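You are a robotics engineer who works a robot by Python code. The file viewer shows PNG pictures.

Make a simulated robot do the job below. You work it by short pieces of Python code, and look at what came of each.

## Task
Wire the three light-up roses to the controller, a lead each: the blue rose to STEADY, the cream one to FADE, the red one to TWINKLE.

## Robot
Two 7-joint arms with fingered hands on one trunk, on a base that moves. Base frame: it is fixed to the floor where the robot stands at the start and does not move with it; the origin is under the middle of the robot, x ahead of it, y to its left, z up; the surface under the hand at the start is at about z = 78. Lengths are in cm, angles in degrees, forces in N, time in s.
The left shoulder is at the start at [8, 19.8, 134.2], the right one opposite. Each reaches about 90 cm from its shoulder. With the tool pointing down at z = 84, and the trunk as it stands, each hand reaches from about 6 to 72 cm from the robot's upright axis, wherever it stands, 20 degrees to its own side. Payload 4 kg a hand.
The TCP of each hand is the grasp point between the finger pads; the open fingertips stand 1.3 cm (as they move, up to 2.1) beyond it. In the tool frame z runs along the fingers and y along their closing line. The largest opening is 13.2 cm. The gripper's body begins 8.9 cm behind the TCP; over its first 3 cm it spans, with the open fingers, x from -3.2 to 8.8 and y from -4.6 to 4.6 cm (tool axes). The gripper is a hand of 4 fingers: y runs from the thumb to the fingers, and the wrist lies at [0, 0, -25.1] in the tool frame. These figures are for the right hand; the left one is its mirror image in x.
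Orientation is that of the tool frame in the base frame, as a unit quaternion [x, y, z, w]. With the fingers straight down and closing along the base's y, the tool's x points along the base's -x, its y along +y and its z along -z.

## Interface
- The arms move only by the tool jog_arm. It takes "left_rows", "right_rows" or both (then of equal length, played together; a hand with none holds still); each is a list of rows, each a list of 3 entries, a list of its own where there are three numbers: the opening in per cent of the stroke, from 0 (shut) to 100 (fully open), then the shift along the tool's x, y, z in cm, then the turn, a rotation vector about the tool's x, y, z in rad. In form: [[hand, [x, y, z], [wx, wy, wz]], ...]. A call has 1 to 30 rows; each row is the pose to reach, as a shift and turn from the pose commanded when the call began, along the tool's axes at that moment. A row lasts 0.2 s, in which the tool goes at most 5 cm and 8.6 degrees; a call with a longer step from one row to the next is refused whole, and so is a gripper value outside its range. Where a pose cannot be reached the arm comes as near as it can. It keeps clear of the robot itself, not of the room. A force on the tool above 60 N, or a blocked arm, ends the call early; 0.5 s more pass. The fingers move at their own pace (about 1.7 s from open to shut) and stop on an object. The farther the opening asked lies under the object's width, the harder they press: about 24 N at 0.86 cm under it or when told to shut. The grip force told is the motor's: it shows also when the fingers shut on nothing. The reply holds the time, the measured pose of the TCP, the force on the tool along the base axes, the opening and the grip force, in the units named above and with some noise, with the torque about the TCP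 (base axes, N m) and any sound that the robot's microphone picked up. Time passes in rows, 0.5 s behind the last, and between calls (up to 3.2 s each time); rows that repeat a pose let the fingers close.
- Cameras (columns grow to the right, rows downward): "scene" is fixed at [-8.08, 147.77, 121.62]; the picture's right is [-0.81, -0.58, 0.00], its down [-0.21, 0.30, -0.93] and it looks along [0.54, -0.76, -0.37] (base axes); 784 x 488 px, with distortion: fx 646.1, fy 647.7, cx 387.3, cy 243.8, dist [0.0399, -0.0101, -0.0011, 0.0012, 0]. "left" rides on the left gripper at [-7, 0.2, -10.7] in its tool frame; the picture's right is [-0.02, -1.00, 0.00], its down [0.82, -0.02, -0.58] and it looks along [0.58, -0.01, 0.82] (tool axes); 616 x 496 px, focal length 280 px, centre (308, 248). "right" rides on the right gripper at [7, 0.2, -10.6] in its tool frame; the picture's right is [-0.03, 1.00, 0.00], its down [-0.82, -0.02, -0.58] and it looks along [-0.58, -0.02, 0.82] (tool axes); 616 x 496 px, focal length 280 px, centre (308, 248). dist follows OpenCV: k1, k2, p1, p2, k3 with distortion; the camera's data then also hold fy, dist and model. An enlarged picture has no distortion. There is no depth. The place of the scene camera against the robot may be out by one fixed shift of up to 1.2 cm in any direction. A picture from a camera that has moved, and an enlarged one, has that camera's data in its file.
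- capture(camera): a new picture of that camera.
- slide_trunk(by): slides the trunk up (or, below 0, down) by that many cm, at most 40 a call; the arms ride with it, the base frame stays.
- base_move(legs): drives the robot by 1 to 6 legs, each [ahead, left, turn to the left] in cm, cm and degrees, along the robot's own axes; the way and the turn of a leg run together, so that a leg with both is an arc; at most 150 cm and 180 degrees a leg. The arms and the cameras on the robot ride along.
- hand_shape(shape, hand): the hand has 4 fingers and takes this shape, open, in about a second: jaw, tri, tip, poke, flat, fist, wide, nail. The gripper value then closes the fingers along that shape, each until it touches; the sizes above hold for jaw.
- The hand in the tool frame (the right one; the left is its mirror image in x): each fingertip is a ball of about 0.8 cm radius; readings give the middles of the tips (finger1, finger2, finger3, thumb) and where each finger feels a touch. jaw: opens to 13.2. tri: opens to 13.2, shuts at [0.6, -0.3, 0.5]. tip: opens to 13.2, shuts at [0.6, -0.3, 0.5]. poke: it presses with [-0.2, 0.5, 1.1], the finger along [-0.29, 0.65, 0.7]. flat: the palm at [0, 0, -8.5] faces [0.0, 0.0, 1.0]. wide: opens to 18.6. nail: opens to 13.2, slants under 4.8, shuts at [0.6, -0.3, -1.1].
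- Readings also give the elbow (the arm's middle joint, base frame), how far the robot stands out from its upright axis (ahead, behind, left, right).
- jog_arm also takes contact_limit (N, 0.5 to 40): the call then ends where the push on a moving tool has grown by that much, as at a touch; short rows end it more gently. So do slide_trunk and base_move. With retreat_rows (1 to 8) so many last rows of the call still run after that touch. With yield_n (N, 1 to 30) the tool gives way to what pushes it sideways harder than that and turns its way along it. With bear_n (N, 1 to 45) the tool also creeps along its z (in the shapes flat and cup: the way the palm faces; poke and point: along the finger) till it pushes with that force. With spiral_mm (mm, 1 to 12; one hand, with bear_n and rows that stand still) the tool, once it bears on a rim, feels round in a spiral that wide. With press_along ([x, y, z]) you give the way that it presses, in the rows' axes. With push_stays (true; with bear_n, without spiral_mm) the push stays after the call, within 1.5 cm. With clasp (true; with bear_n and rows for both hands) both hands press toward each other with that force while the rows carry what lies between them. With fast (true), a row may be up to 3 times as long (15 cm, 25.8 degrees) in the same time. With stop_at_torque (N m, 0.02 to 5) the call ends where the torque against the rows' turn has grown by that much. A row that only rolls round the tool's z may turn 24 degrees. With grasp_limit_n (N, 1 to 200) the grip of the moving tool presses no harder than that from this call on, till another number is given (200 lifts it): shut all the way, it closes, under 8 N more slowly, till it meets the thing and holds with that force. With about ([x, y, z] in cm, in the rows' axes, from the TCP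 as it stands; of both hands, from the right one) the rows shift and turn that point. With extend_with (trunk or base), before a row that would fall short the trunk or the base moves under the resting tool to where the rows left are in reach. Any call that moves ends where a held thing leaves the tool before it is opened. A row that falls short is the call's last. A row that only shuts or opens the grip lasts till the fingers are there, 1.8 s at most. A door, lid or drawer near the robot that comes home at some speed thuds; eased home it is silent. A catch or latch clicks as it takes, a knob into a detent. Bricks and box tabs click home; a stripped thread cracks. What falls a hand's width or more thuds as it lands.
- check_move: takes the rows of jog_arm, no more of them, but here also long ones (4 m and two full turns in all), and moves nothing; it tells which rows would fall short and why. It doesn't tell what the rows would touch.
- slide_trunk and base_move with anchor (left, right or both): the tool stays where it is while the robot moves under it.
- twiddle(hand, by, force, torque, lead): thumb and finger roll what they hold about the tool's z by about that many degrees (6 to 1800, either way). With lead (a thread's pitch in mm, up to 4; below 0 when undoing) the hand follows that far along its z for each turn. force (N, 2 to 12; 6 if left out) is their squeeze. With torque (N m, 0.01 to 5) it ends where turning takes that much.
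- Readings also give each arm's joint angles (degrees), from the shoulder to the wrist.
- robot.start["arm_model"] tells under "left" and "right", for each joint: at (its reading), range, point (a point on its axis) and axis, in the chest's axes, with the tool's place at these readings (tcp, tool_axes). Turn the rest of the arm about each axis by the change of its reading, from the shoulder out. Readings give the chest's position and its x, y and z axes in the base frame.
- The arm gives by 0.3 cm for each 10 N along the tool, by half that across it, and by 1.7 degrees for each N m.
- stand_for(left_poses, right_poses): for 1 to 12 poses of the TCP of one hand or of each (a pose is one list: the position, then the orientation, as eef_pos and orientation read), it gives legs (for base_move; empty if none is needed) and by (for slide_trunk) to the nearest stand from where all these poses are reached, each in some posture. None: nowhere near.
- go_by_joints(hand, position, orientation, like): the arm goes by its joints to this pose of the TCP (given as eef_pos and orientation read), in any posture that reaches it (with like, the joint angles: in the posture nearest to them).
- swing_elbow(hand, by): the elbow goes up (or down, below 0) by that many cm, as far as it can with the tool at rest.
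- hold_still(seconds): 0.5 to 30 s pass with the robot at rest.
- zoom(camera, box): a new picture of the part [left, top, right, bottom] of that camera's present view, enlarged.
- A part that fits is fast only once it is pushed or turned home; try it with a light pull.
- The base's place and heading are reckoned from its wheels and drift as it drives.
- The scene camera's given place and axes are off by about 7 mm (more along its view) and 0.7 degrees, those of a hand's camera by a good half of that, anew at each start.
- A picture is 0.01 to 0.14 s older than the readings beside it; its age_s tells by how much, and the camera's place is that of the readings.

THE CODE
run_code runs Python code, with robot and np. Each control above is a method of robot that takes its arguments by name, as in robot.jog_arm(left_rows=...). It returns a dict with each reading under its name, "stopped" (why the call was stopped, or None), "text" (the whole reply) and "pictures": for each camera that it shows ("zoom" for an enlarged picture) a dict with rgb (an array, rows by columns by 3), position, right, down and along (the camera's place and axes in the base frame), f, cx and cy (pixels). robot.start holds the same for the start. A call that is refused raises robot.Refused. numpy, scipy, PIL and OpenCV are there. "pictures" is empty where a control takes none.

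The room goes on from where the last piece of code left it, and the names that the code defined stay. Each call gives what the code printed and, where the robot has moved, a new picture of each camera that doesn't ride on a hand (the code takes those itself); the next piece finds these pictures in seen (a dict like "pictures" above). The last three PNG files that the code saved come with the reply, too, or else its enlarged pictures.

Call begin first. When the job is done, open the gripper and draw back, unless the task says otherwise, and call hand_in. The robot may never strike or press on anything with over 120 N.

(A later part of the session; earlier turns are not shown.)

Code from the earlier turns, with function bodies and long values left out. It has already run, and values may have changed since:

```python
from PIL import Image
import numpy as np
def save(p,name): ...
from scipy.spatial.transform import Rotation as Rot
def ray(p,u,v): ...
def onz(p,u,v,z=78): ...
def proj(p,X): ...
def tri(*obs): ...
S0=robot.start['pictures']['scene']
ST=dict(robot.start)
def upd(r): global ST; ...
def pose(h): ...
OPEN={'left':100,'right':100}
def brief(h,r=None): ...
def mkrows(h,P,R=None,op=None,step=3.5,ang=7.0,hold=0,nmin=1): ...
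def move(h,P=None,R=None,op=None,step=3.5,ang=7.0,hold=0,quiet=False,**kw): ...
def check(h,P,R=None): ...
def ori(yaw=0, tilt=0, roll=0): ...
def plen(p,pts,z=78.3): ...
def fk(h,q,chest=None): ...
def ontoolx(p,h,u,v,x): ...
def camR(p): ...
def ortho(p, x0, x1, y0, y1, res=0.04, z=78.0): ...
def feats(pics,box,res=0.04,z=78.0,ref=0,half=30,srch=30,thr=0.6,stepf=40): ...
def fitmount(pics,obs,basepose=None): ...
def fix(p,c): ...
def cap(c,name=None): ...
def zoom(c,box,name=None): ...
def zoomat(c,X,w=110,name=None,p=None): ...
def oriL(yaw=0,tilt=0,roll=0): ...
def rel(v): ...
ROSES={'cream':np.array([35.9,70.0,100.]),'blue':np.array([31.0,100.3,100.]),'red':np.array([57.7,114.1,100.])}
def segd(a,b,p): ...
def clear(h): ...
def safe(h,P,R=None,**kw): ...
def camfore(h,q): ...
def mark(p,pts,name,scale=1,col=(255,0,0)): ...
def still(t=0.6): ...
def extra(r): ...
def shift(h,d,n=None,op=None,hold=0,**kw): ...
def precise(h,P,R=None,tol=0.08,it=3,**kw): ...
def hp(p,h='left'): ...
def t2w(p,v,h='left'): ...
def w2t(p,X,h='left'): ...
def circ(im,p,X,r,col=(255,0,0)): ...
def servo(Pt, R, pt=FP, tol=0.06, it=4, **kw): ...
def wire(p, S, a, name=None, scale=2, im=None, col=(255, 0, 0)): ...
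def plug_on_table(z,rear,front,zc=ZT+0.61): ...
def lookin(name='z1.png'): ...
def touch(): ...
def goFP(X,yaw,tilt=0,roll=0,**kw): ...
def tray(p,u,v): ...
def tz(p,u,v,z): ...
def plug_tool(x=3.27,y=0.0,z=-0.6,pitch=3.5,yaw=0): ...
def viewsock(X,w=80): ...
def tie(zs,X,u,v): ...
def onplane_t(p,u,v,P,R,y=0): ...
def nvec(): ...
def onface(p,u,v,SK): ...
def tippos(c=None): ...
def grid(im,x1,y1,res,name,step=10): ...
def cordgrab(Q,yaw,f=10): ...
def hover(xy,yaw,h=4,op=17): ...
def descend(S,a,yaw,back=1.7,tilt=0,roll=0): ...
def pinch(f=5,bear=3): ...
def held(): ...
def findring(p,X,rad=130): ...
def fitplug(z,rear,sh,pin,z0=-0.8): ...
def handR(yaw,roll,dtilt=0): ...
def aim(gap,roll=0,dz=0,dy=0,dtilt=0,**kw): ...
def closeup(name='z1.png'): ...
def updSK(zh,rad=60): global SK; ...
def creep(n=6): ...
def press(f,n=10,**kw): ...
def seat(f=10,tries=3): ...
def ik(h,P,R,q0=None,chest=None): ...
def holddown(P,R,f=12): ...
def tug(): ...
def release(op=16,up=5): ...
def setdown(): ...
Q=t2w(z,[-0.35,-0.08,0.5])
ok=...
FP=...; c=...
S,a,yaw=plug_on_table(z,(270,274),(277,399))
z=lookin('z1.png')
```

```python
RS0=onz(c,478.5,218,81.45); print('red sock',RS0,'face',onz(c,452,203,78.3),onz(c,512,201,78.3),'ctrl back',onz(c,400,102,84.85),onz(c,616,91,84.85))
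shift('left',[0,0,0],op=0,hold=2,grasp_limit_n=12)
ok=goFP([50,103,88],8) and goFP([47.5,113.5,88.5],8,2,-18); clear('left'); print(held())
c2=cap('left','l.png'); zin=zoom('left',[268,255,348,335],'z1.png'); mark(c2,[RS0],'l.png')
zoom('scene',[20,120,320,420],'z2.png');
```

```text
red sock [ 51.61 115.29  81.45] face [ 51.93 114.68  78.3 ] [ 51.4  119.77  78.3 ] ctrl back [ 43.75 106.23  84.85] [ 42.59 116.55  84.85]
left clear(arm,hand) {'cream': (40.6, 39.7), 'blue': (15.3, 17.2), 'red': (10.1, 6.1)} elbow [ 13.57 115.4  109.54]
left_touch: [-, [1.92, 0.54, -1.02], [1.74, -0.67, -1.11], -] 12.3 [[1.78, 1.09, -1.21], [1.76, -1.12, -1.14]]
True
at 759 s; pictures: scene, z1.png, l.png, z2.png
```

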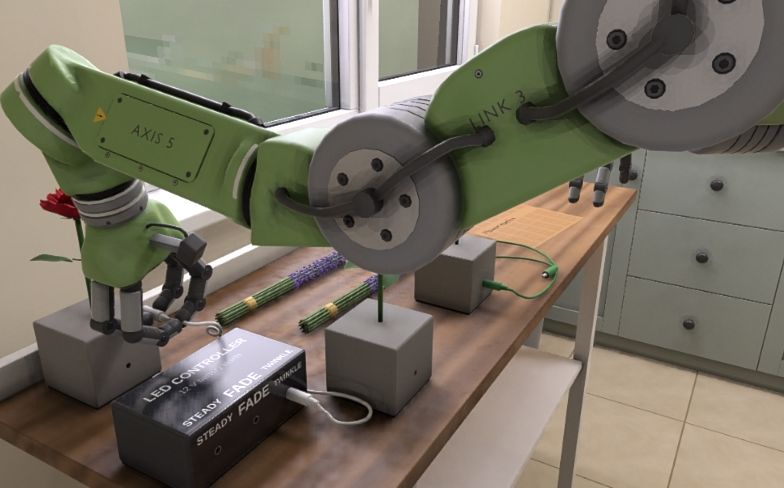

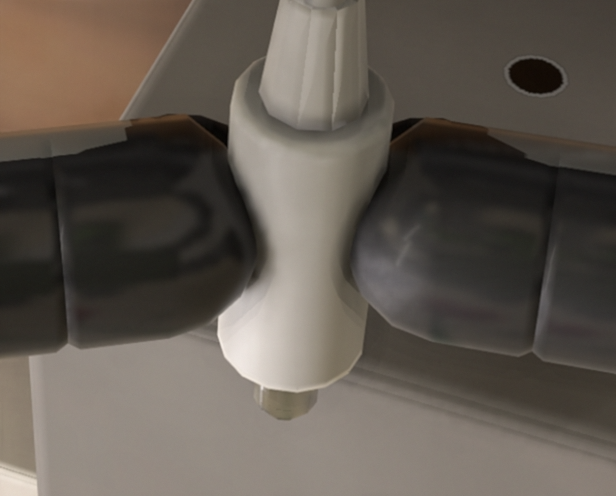

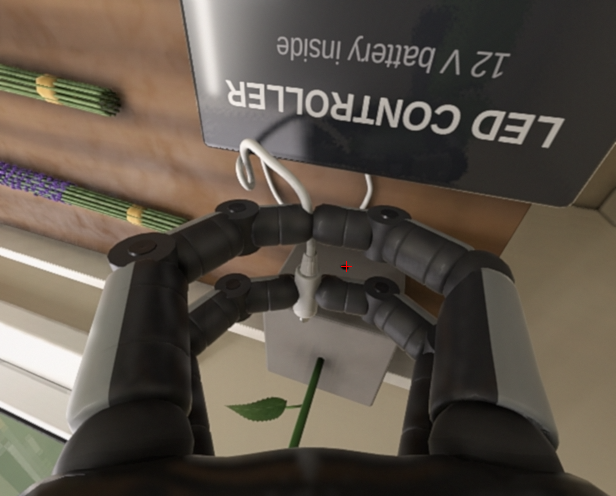

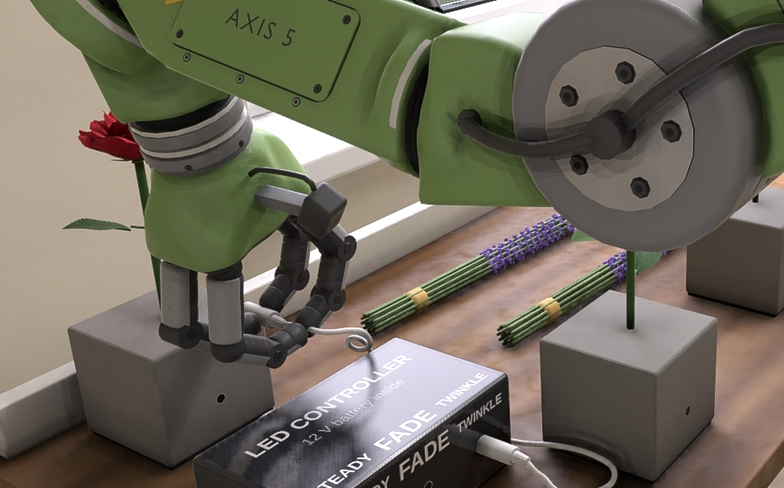

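```python
ST_,AT_=fitplug(zin,(308,155),(290,391),(286,420),-0.92)
YAW=6.0; SK=onz(zin,535.5,76,81.45); print(SK)
def handR(yaw,roll,dtilt=0,frac=1.0):
    Rq,_=Rot.align_vectors([[1,0,0]],[AT_]); return oriL(yaw,dtilt,roll)*Rot.from_rotvec(Rq.as_rotvec()*frac)
FR=0.7
def aim(gap,roll=0,dz=0,dy=0,dtilt=0,**kw):
    n=nvec(); l=np.array([-n[1],n[0],0])
    return servo(SK-n*gap+[0,0,dz]+l*dy,handR(YAW,roll,dtilt,FR),pt=ST_+0.95*AT_,**kw)
ROLL=-16
aim(0.7,ROLL,dz=6.5,it=2,tol=0.12)
aim(0.65,ROLL,dz=3,it=1,contact_limit=3); clear('left')
aim(0.55,ROLL,contact_limit=3); clear('left'); print(touch())
zh=closeup(); print(findring(zh,SK,70),proj(zh,SK),tippos()); cap('left','l.png'); zoom('scene',[20,120,320,420],'z2.png');
```

```text
S [ 3.49  0.05 -0.85] pitch 2.3 yaw 1.9 res [-0.16  0.51  0.63 -1.7  -0.48  1.14]
[ 51.71 115.17  81.45]
servo err [ 0.  -0.1 -0.1] ang 0.3 F [-0.8, 0.2, -0.7]
servo err [-0.09 -0.01  0.06] ang 0.4 F [0.6, 0.6, 0.2]
left clear(arm,hand) {'cream': (40.4, 41.2), 'blue': (14.8, 19.2), 'red': (7.3, 5.8)} elbow [ 14.83 115.69 109.51]
servo err [-0.05 -0.07 -0.06] ang 0.3 F [0.5, 0.1, 0.2]
left clear(arm,hand) {'cream': (40.3, 42.0), 'blue': (14.5, 20.0), 'red': (6.1, 6.2)} elbow [ 15.3  115.91 109.37]
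left_touch: [-, [1.89, 0.61, -1.09], [1.76, -0.59, -1.14], -]
(np.float32(17.237549), np.float64(267.5), np.float64(319.5), np.float64(0.7200000000000001)) [269.18 293.25] [-0.48  0.06  0.07]
at 767 s; pictures: scene, z1.png, l.png, z2.png
```

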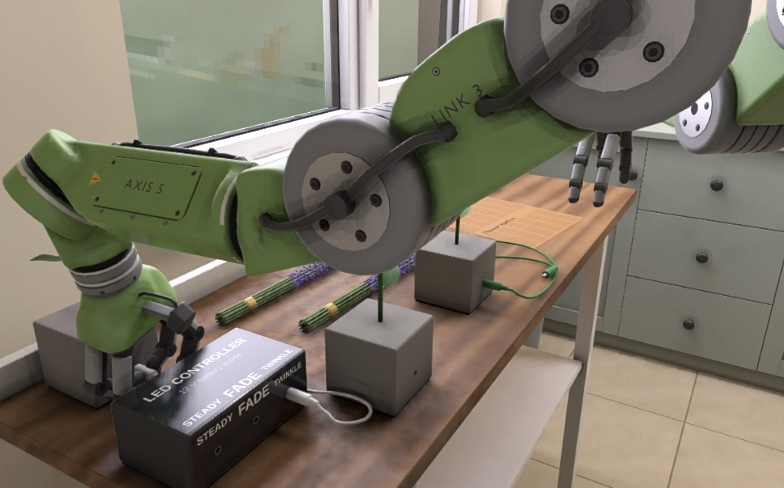

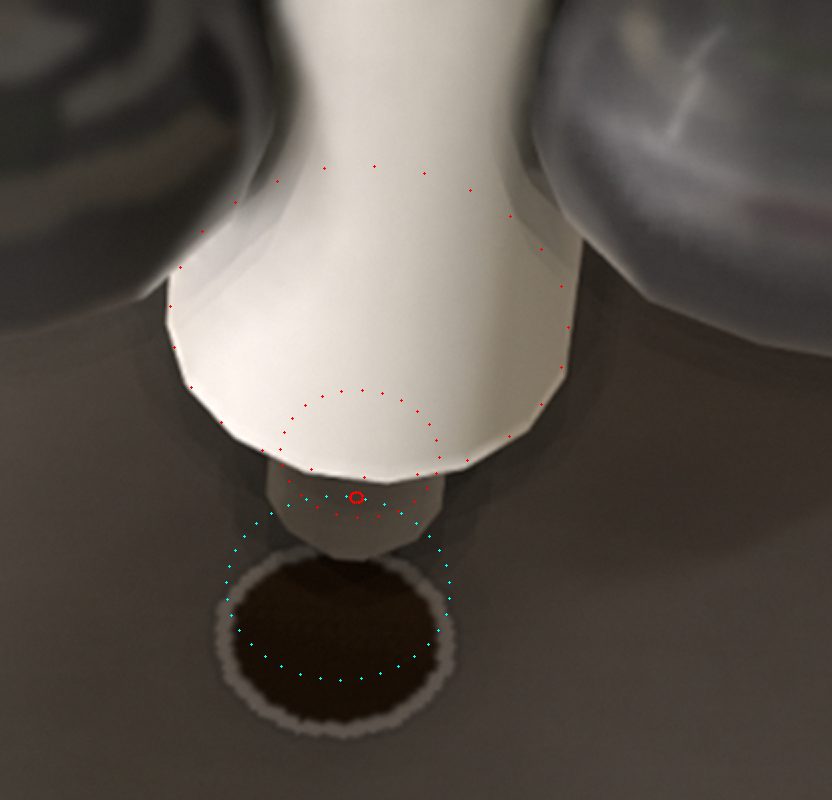

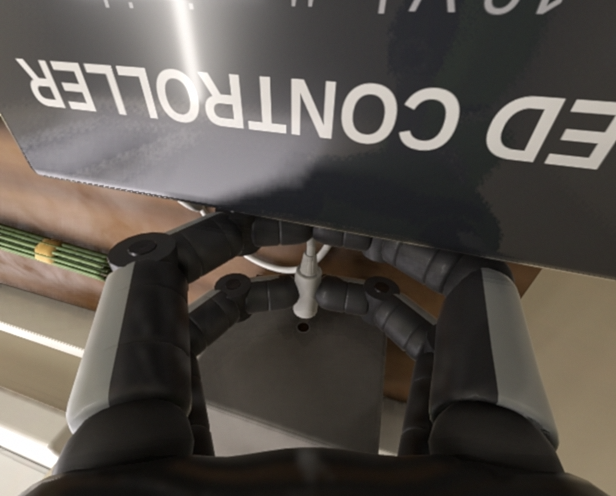

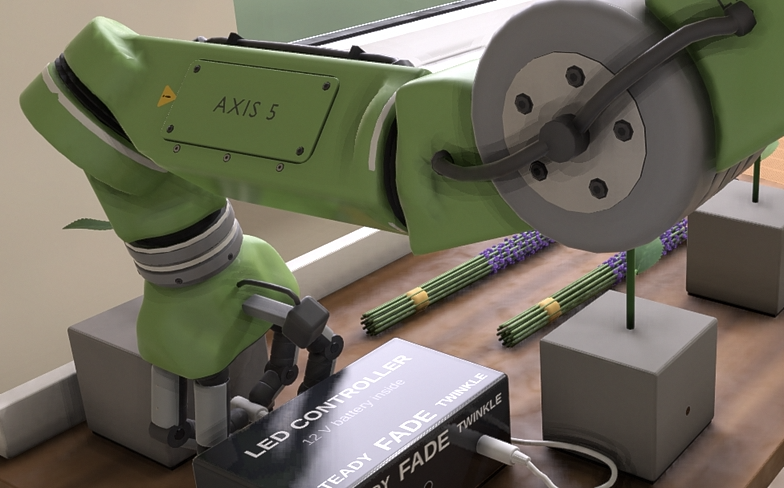

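```python
def updSK(zh,rad=70,extra_=0.12):
    global SK
    b=findring(zh,SK,rad); o,d=ray(zh,b[1],b[2]); SK=o+d*((SK-o)@d+extra_); print('ring',np.round(b,2),'SK',SK)
updSK(zh)
aim(0.3,ROLL,contact_limit=3,tol=0.05)
creep(); zh=closeup()
```

```text
ring [ 17.24 267.5  319.5    0.72] SK [ 51.9  115.2   81.51]
servo err [0.09 0.09 0.04] ang 0.1 F [-0.3, 0.1, 0.1]
[-0.17 -0.05  0.16] [0.2  0.29 0.03]
[-0.07  0.06  0.19] [-0.26  0.07 -0.6 ]
[ 0.11 -0.08  0.06] [-0.18  0.02  0.1 ]
[0.11 0.02 0.06] [-1.81  0.59 -0.7 ]
at 775 s; pictures: scene, z1.png
```

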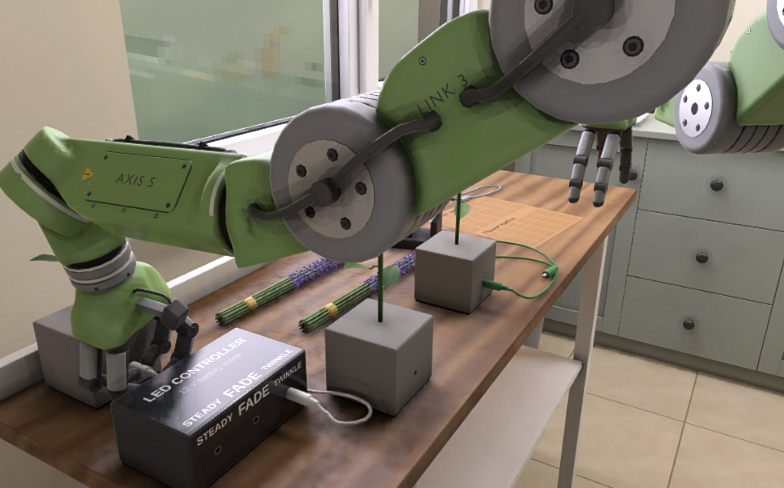

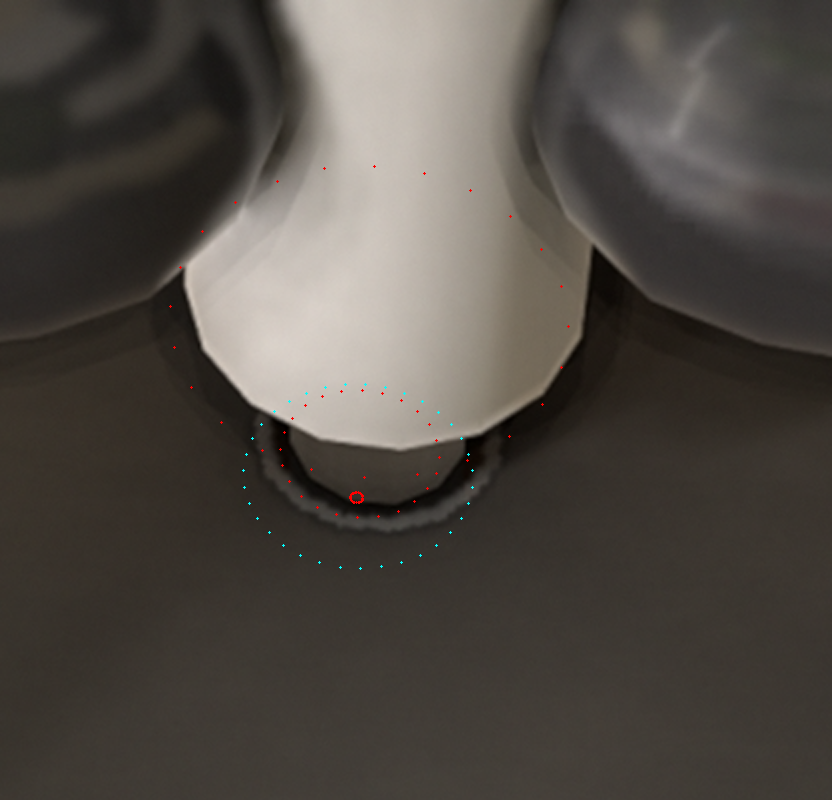

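```python
shift('left',pose('left')[1].apply([0,-0.04,0.15]),n=1)
s0=zoom('scene',[20,310,120,410])['rgb']
ok=press(6,8)
for f in (9,10,11):
    if ok or tippos()[0]>1.4: break
    ok=press(f,10)
s1=zoom('scene',[20,310,120,410])['rgb']; Image.fromarray(np.hstack([s0,s1])).save('a.png')
zh=closeup(); clear('left')
```

```text
press 6 tip [ 0.44  0.11 -0.04] F [-3.96, -0.67, 0.09] [] None left_touch: [-, [1.94, 0.66, -1.04], [1.74, -0.63, -1.05], -]
press 9 tip [ 0.64  0.03 -0.28] F [-7.88, -0.88, 0.27] [] None left_touch: [-, [1.91, 0.68, -1.11], [1.77, -0.64, -1.14], -]
press 10 tip [ 0.68  0.   -0.13] F [-9.45, -1.09, 0.41] [] None left_touch: [-, [1.93, 0.64, -1.11], [1.76, -0.62, -1.19], -]
press 11 tip [ 1.13  0.04 -0.18] F [-8.82, -1.49, 0.43] ['heard: snap'] None left_touch: [-, [1.96, 0.57, -1.16], [1.77, -0.63, -1.12], -]
left clear(arm,hand) {'cream': (40.3, 42.6), 'blue': (14.6, 21.1), 'red': (4.5, 4.6)} elbow [ 17.43 116.11 110.58]
at 785 s; pictures: scene, a.png, z1.png
```

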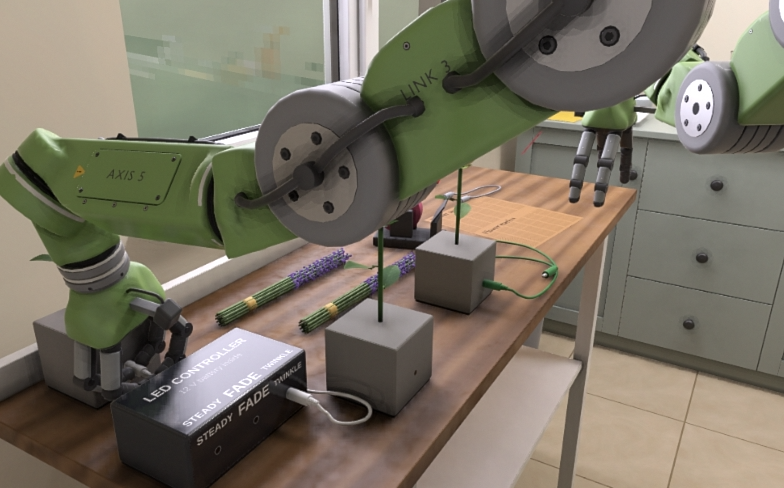

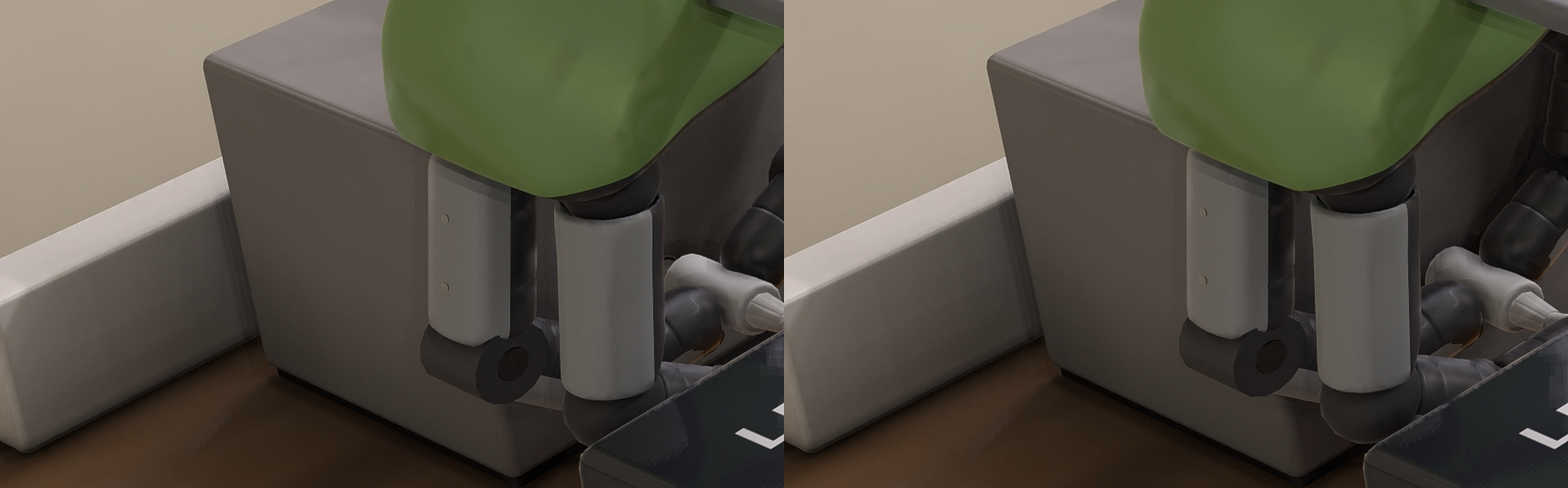

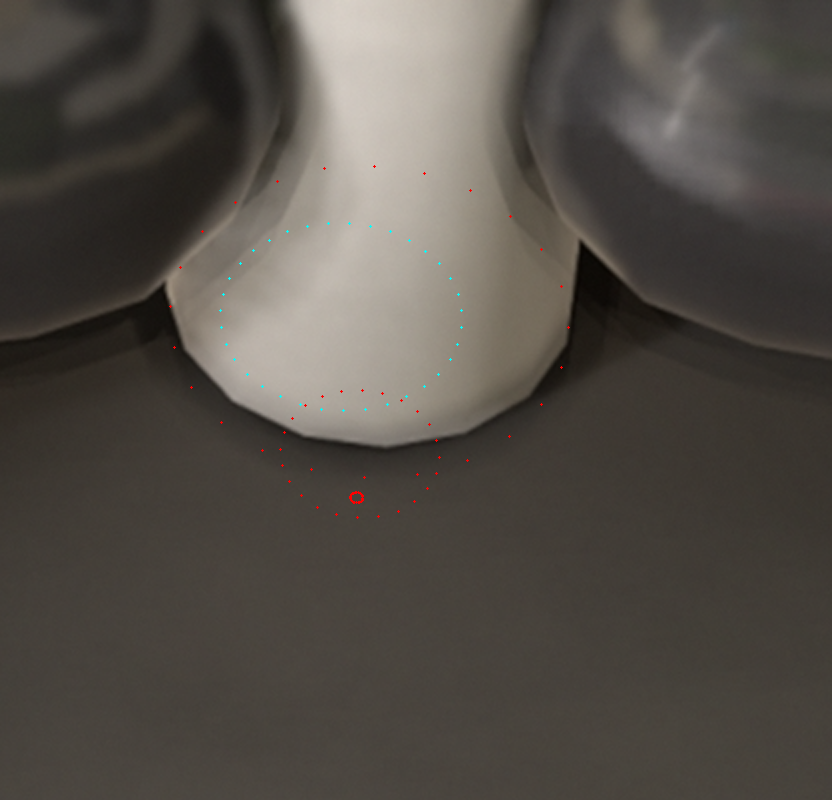

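```python
press(11,5); tug(); release(16,4.5)
shift('left',[-0.5,0.5,5],n=4,contact_limit=4)
ok=goFP([42,113,94],8,0,0); still(1)
c=cap('left','l.png'); zoom('scene',[20,150,420,480],'z2.png'); zoomat('scene',SK,70,'z1.png');
```

```text
press 11 tip [ 1.15  0.03 -0.2 ] F [-10.61, -1.93, 0.94] [] None left_touch: [-, [1.86, 0.65, -1.09], [1.83, -0.55, -1.08], -]
  pull 4.8 [ 4.71  0.74 -1.54] [ 0.85 -0.11  0.02]
2.15 no touch
at 802 s; pictures: scene, l.png, z2.png, z1.png
```

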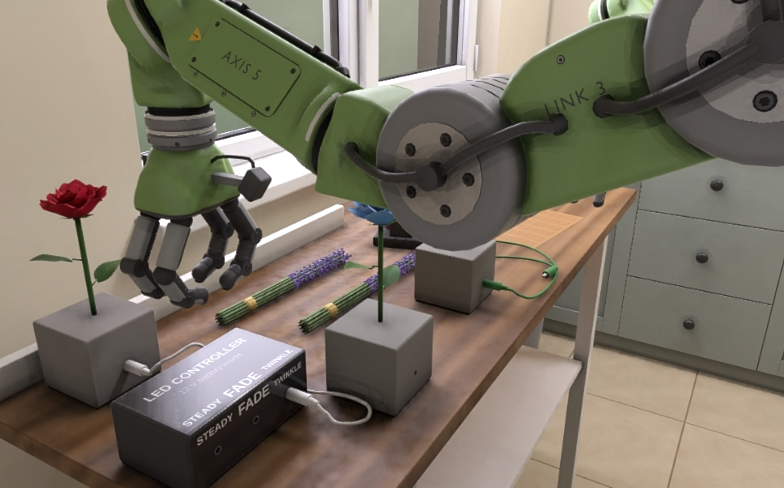

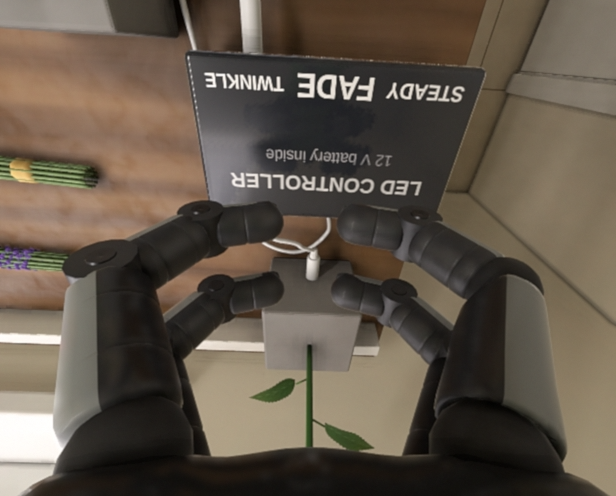

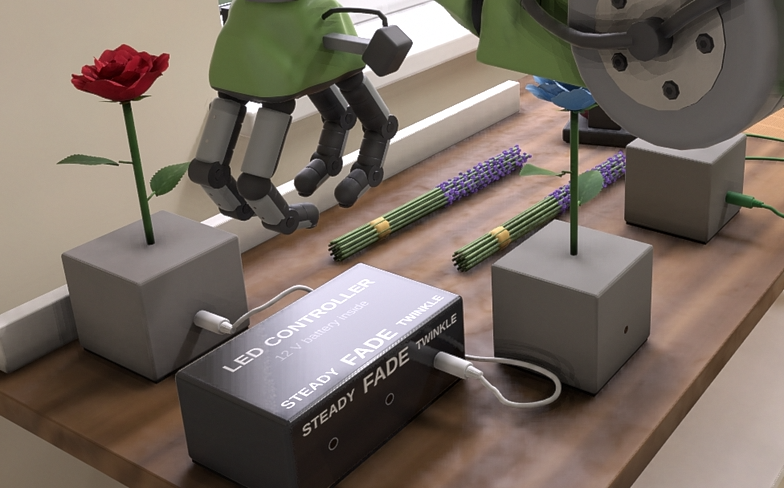

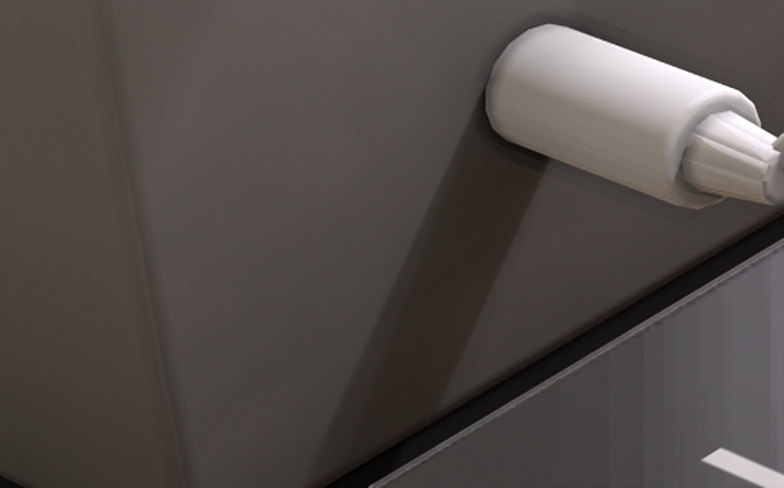

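```python
print(ST['chest position'],ST['trunk travel left (down, up)'])
r=upd(robot.slide_trunk(by=7,anchor='left')); print(r['stopped'],ST['chest position']); brief('left'); print(ST['right_eef_pos'])
ok=goFP([46,110,94],50,0) and goFP([52,105,94],96,-8); clear('left')
shift('left',[0,0,0],op=70,hold=3); still()
c=cap('left','l.png'); zoomat('left',SK-nvec()*1.2,70,'z1.png',c); print(c['position'])
Image.fromarray(np.hstack([S0['rgb'][165:235,30:120]]+[ (still(0.7),cap('scene')['rgb'][165:235,30:120])[1] for i in range(5)])).resize((1620,210)).save('a.png')
```

```text
[-9.45, 92.23, 135.58] [-76.5, 7.5]
None [-9.49, 92.47, 141.24]
left p [ 40.12 112.72  92.67] z [-0. -0. -1.] x [ 0.99  0.14 -0.  ] F [0.0, 0.7, -1.1] w 2.13 g 0.1 stop None
[24.2, 47.9, 98.95]
left clear(arm,hand) {'cream': (33.8, 30.8), 'blue': (15.3, 15.2), 'red': (11.8, 4.7)} elbow [ 21.33 109.77 122.67]
[ 52.81  97.45 105.33]
at 815 s; pictures: scene, l.png, z1.png, a.png
```

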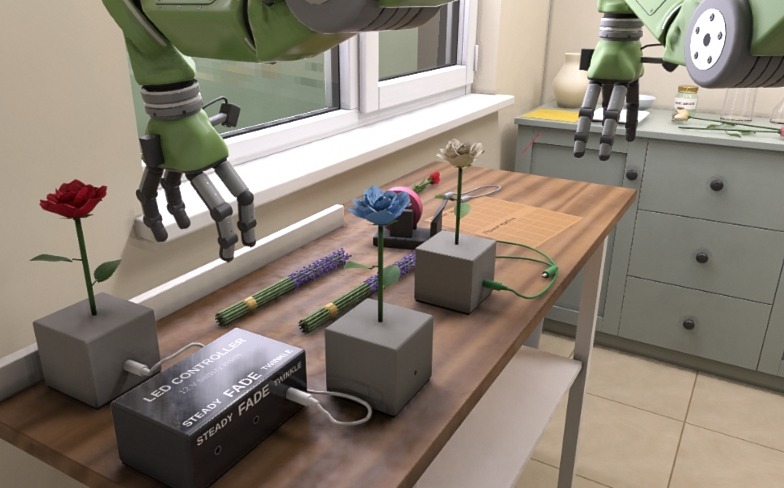

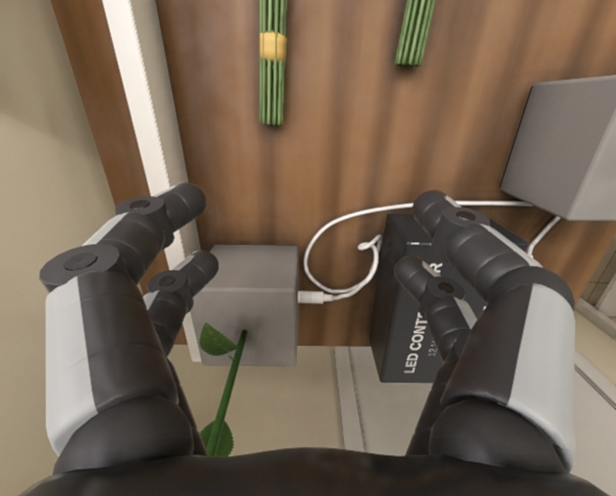

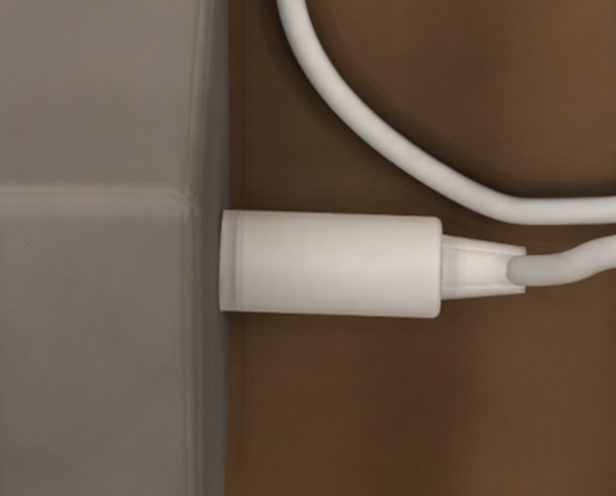

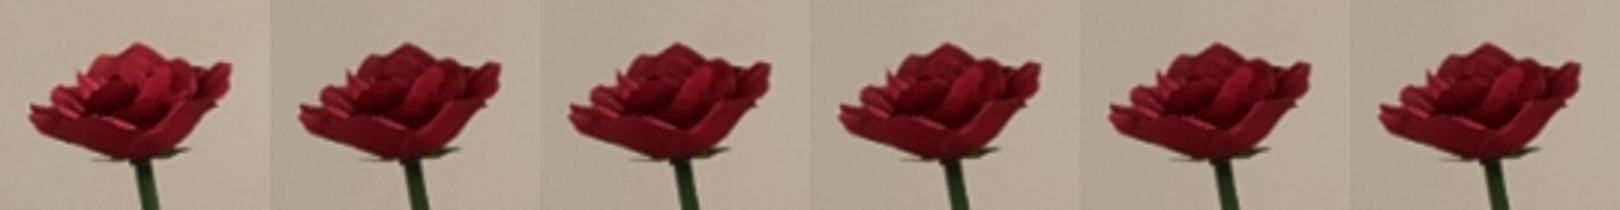

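```python
ok=goFP([46,108,109],96,0); clear('left'); print(ST['stands out'])
if ok:
    r=upd(robot.base_move(legs=[[-9,-60,0]])); print(r['stopped'],ST['robot x, y, heading']); brief('left')
    upd(robot.hand_shape(shape='jaw',hand='left')); OPEN['left']=100; FP=np.array([0,0,0.5])
    ok=goFP([36,49,93],90,-10); clear('left'); still()
    c=cap('left','l.png'); im,_,_=ortho(c,20,52,36,76,0.04,78.2); grid(im,52,76,0.04,'top.png',5)
```

```text
left clear(arm,hand) {'cream': (39.4, 34.0), 'blue': (22.9, 17.6), 'red': (27.2, 15.2)} elbow [ 16.35 109.8  126.85]
[64.5, 27.5, 27.8, 55.8]
None [-13.55, 31.37, 4.8]
left p [ 42.58  44.86 107.79] z [-0.01 -0.   -1.  ] x [-0.1  1.   0. ] F [-0.2, 0.2, 0.0] w 9.07 g 0.1 stop None
left clear(arm,hand) {'cream': (15.8, 12.5), 'blue': (37.6, 38.5), 'red': (58.1, 59.6)} elbow [  5.26  52.26 118.17]
at 825 s; pictures: scene, l.png, top.png
```

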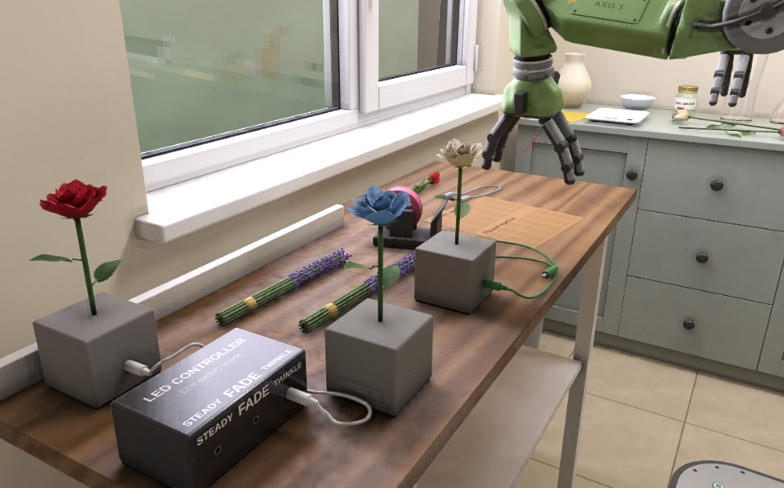

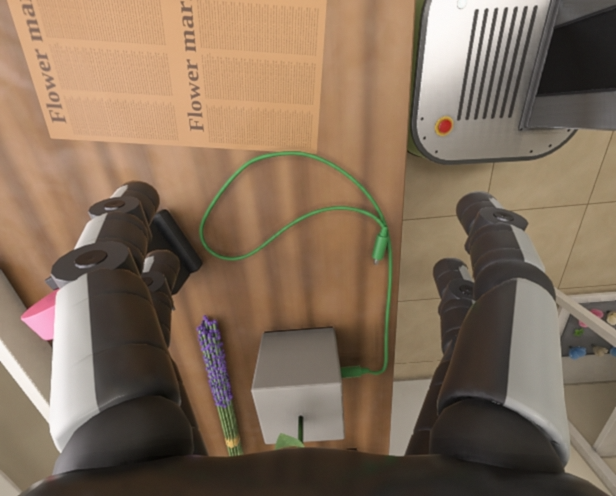

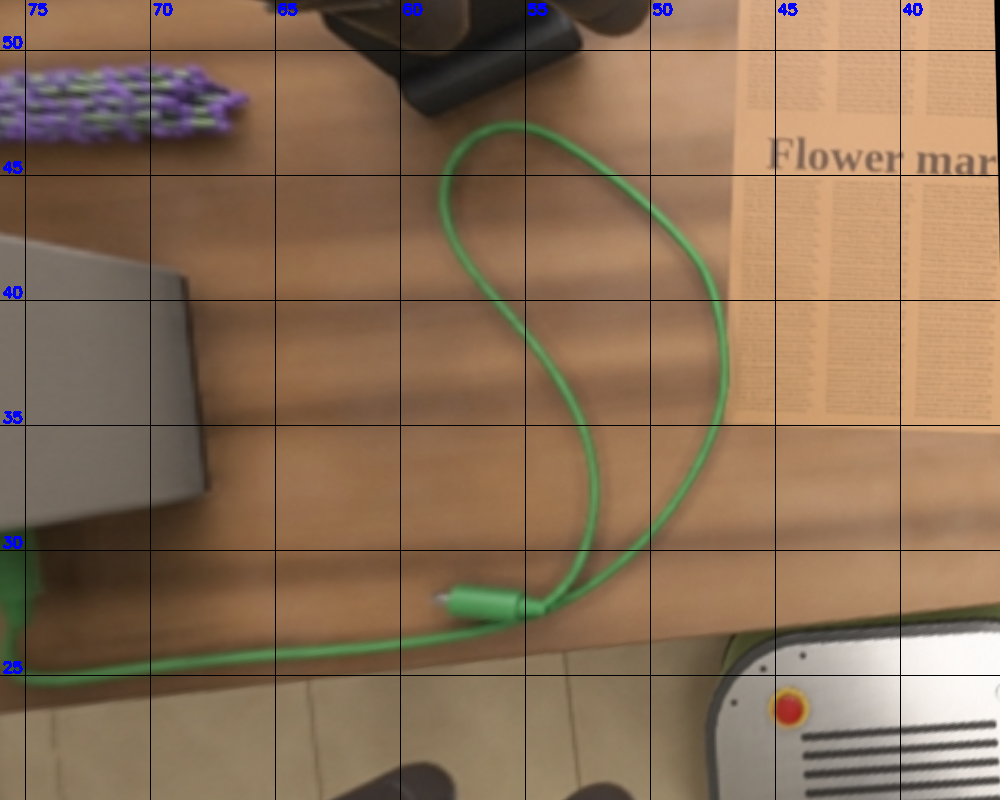

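```python
for k in ROSES: ROSES[k]=ROSES[k]+[-0.3,1.5,0]
Q=np.array([33.3,52.45,78.1])
ok=goFP([35,51,87],45,3,op=9) and goFP([Q[0],Q[1],83],5,0); clear('left'); still()
c=cap('left'); z=zoomat('left',Q,200,None,c)
mark(z,[t2w(z,[x,y,0.5])*[1,1,0]+[0,0,78.1] for x in (1.8,-1.8) for y in (-1.35,0,1.35)],'z1.png');
```

```text
left clear(arm,hand) {'cream': (12.0, 12.2), 'blue': (37.0, 38.1), 'red': (59.1, 60.6)} elbow [  2.72  51.91 112.64]
at 830 s; pictures: scene, z1.png
```

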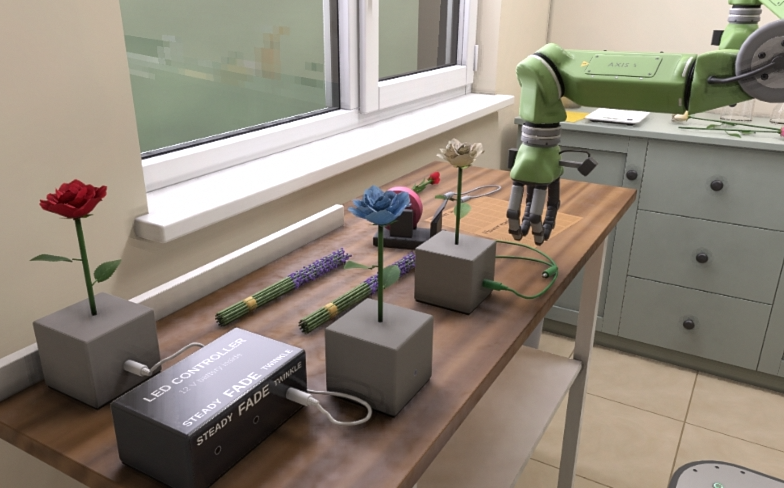

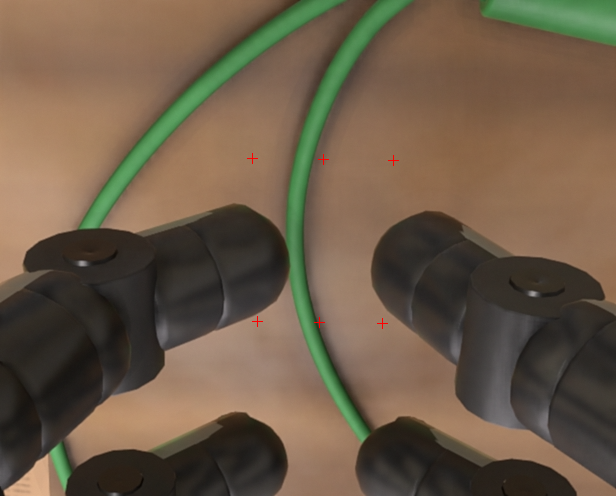

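```python
Q=(onz(z,305,160,78.1)+onz(z,305,322,78.1))/2
cordgrab(Q,5,14)
ok=goFP(Q+[1.5,0.8,3.8],5,step=1.0) and goFP(Q+[7.5,2.5,3.5],3,step=1.0) and goFP(Q+[9.3,2.8,1.6],3,step=1.0,contact_limit=3)
print(ok); zoom('scene',[440,190,620,310],'z0.png')
if ok:
    shift('left',[0,0,0],op=16,hold=3,grasp_limit_n=200); shift('left',[-1,0,9],n=5,contact_limit=4)
    goFP([38,52,91],60,0) and goFP([37,52,92],130,-5,op=60); clear('left'); still()
    c=cap('left','l.png'); im,_,_=ortho(c,20,56,36,76,0.04,78.2); grid(im,56,76,0.04,'top.png',5)
```

```text
servo err [-0.04  0.08 -0.14] ang 0.3 F [0.0, 0.2, 0.0]
no touch 14.1
True
left clear(arm,hand) {'cream': (16.4, 12.2), 'blue': (38.7, 38.5), 'red': (59.2, 59.6)} elbow [  4.73  52.23 119.06]
at 853 s; pictures: scene, z0.png, l.png, top.png
```

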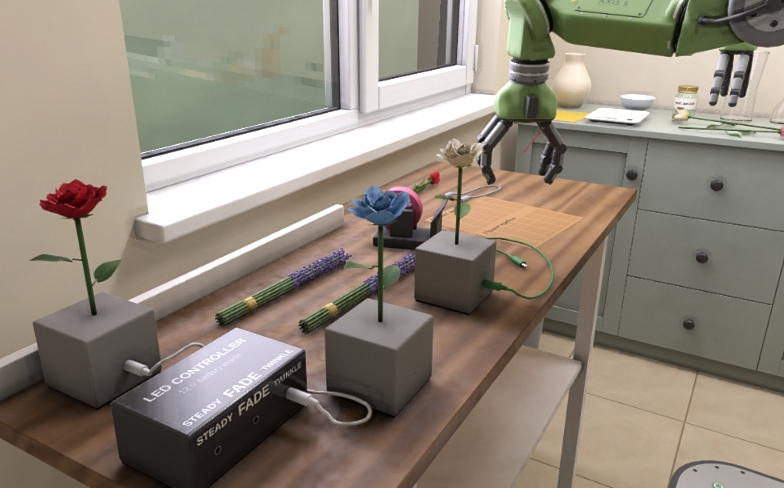

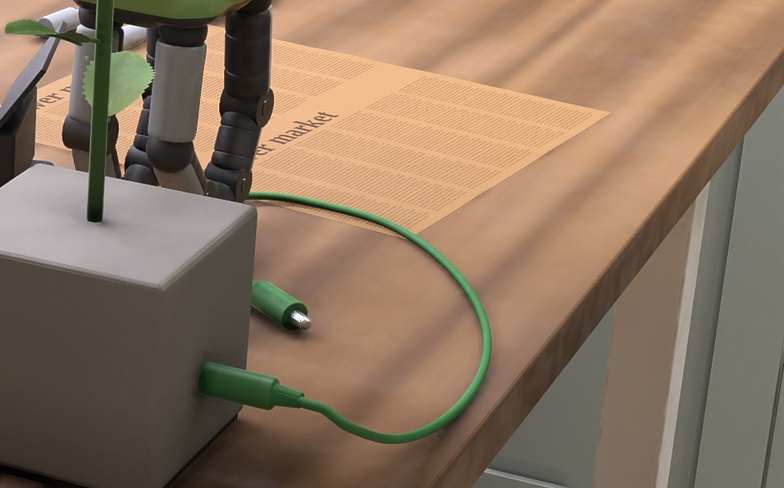

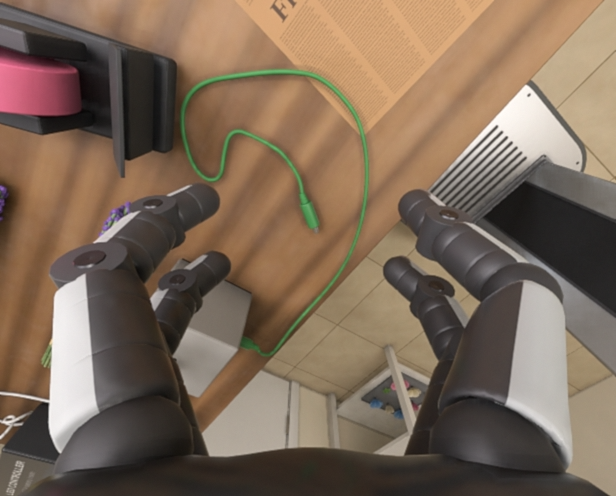

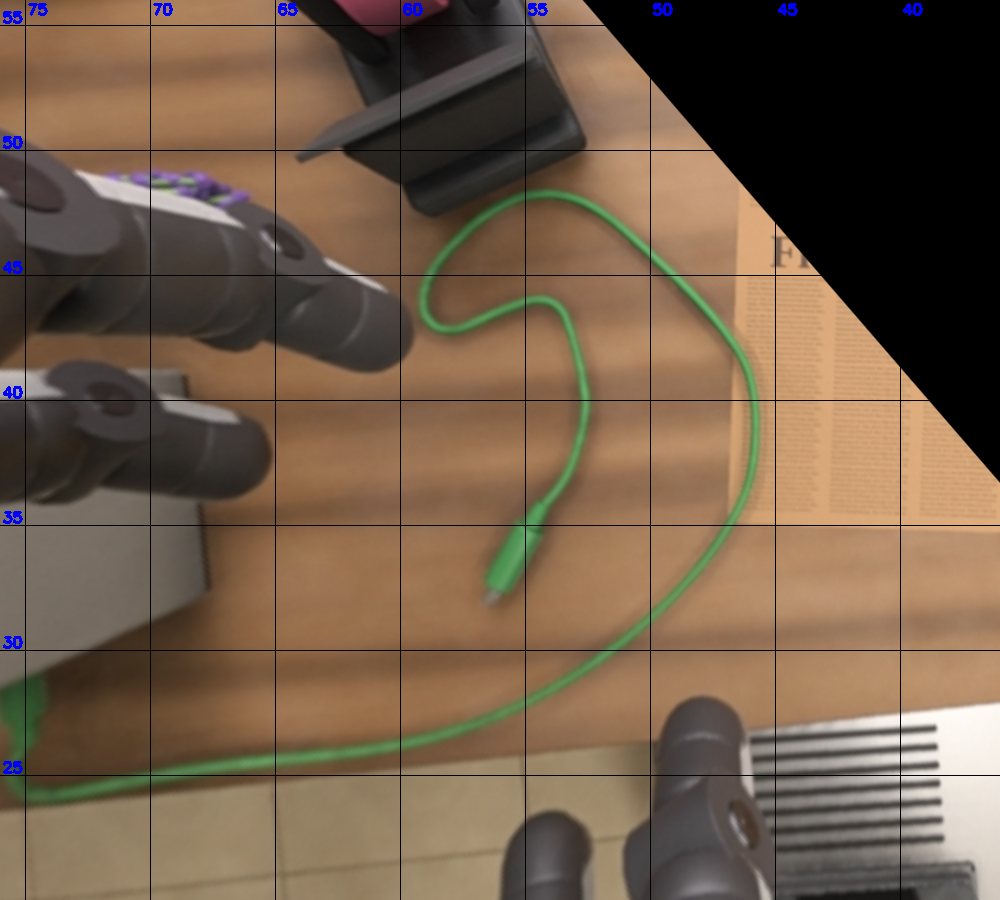

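```python
upd(robot.hand_shape(shape='nail',hand='left')); OPEN['left']=100; FP=np.array([1.8,0,-1.1])
shift('left',[0,0,0],op=17,hold=2)
c,z=hover([33.8,55.3],150)
```

```text
left clear(arm,hand) {'cream': (9.5, 10.2), 'blue': (35.0, 36.5), 'red': (56.5, 58.2)} elbow [  6.13  52.54 116.27]
at 859 s; pictures: scene, z1.png, l.png
```

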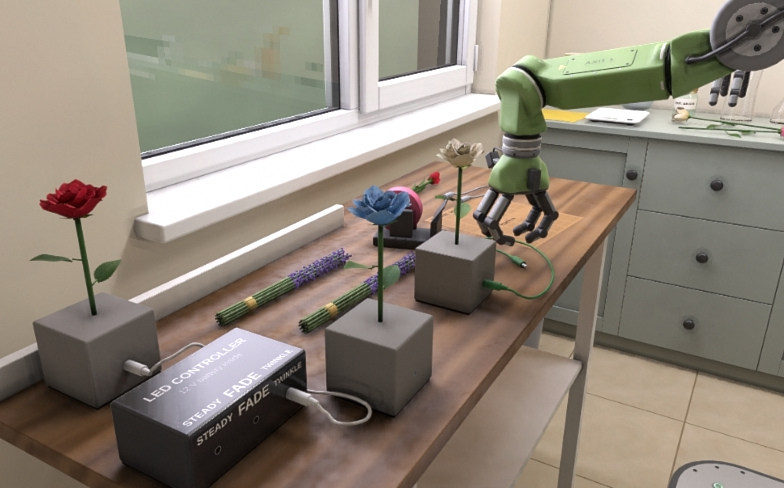

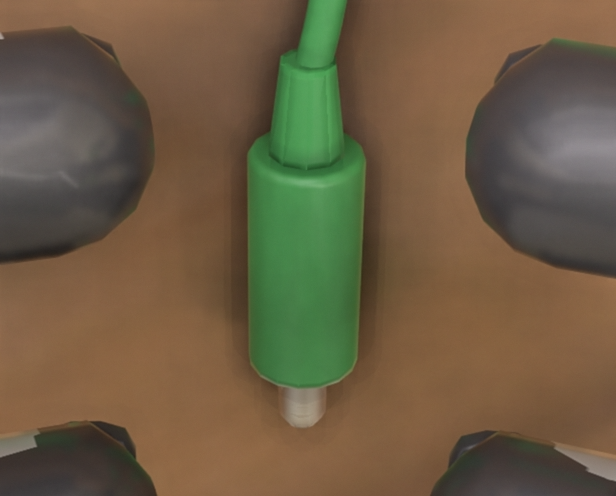

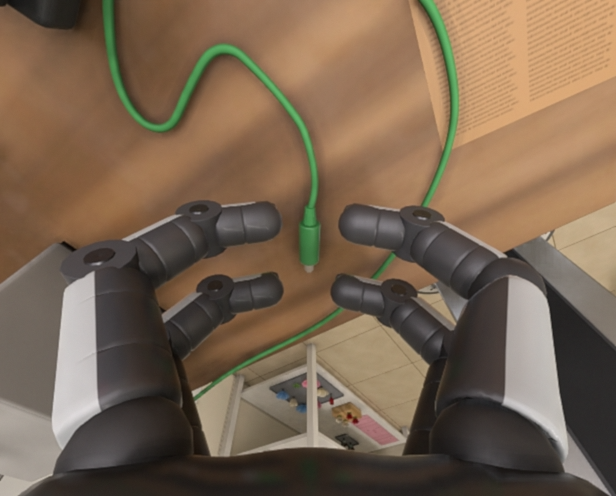

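```python
S,a,yaw=plug_on_table(z,(307,158),(303.5,362))
descend(S,a,yaw,back=1.7); clear('left')
pinch(5)
shift('left',[0,0,3],n=5); shift('left',[0,0,0],op=0,hold=3,grasp_limit_n=9); ok=held()
z=lookin('z1.png')
ok=ok and goFP([35,56,95],125) and goFP([36,57,110],100); print(ok,held()); clear('left'); print(ST['chest position'],ST['left_joint angles'])
zoom('scene',[340,30,660,340],'z2.png');
```

```text
shoulder [32.45 56.09 78.51] len 2.70 yaw 150.5
servo err [-0.03  0.06 -0.02] ang 0.1 F [0.6, -0.3, 0.7]
servo err [-0.15  0.06 -0.05] ang 0.1 F [0.6, -0.2, -0.2]
left_touch: [-, [1.93, 1.73, -0.33], [1.95, -1.6, -0.3], [-1.83, -1.9, -0.26]]
at [34.02 55.09 78.86] want [33.93 55.25 78.51] tool z [ 0.  0. -1.]
left clear(arm,hand) {'cream': (8.7, 10.5), 'blue': (34.9, 36.8), 'red': (56.4, 58.4)} elbow [  7.28  52.52 115.33]
None left_touch: [[-1.89, 0.7, -0.28], [1.73, 0.59, -1.0], [1.84, -0.68, -1.05], [-1.83, -0.71, -0.25]] 5.2 [[-1.86, 0.69, -1.0], [1.78, 1.17, -1.03], [1.78, -1.21, -1.16], [-1.76, -0.77, -1.16]]
left_touch: [-, [1.73, 0.67, -0.97], [1.95, -0.59, -0.98], -] 8.7 [[1.76, 1.06, -1.09], [1.78, -1.16, -1.25]]
left_touch: [-, [1.81, 0.62, -1.01], [1.92, -0.56, -1.02], -] 8.3 [[1.79, 1.03, -1.2], [1.78, -1.16, -1.25]]
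True True
left clear(arm,hand) {'cream': (27.9, 17.3), 'blue': (44.7, 39.4), 'red': (63.7, 59.7)} elbow [  6.39  52.75 125.87]
[-13.4, 31.5, 140.27] [-0.3, -11.8, 96.4, 27.5, 58.9, -146.5, 64.9]
at 875 s; pictures: scene, z1.png, z2.png
```

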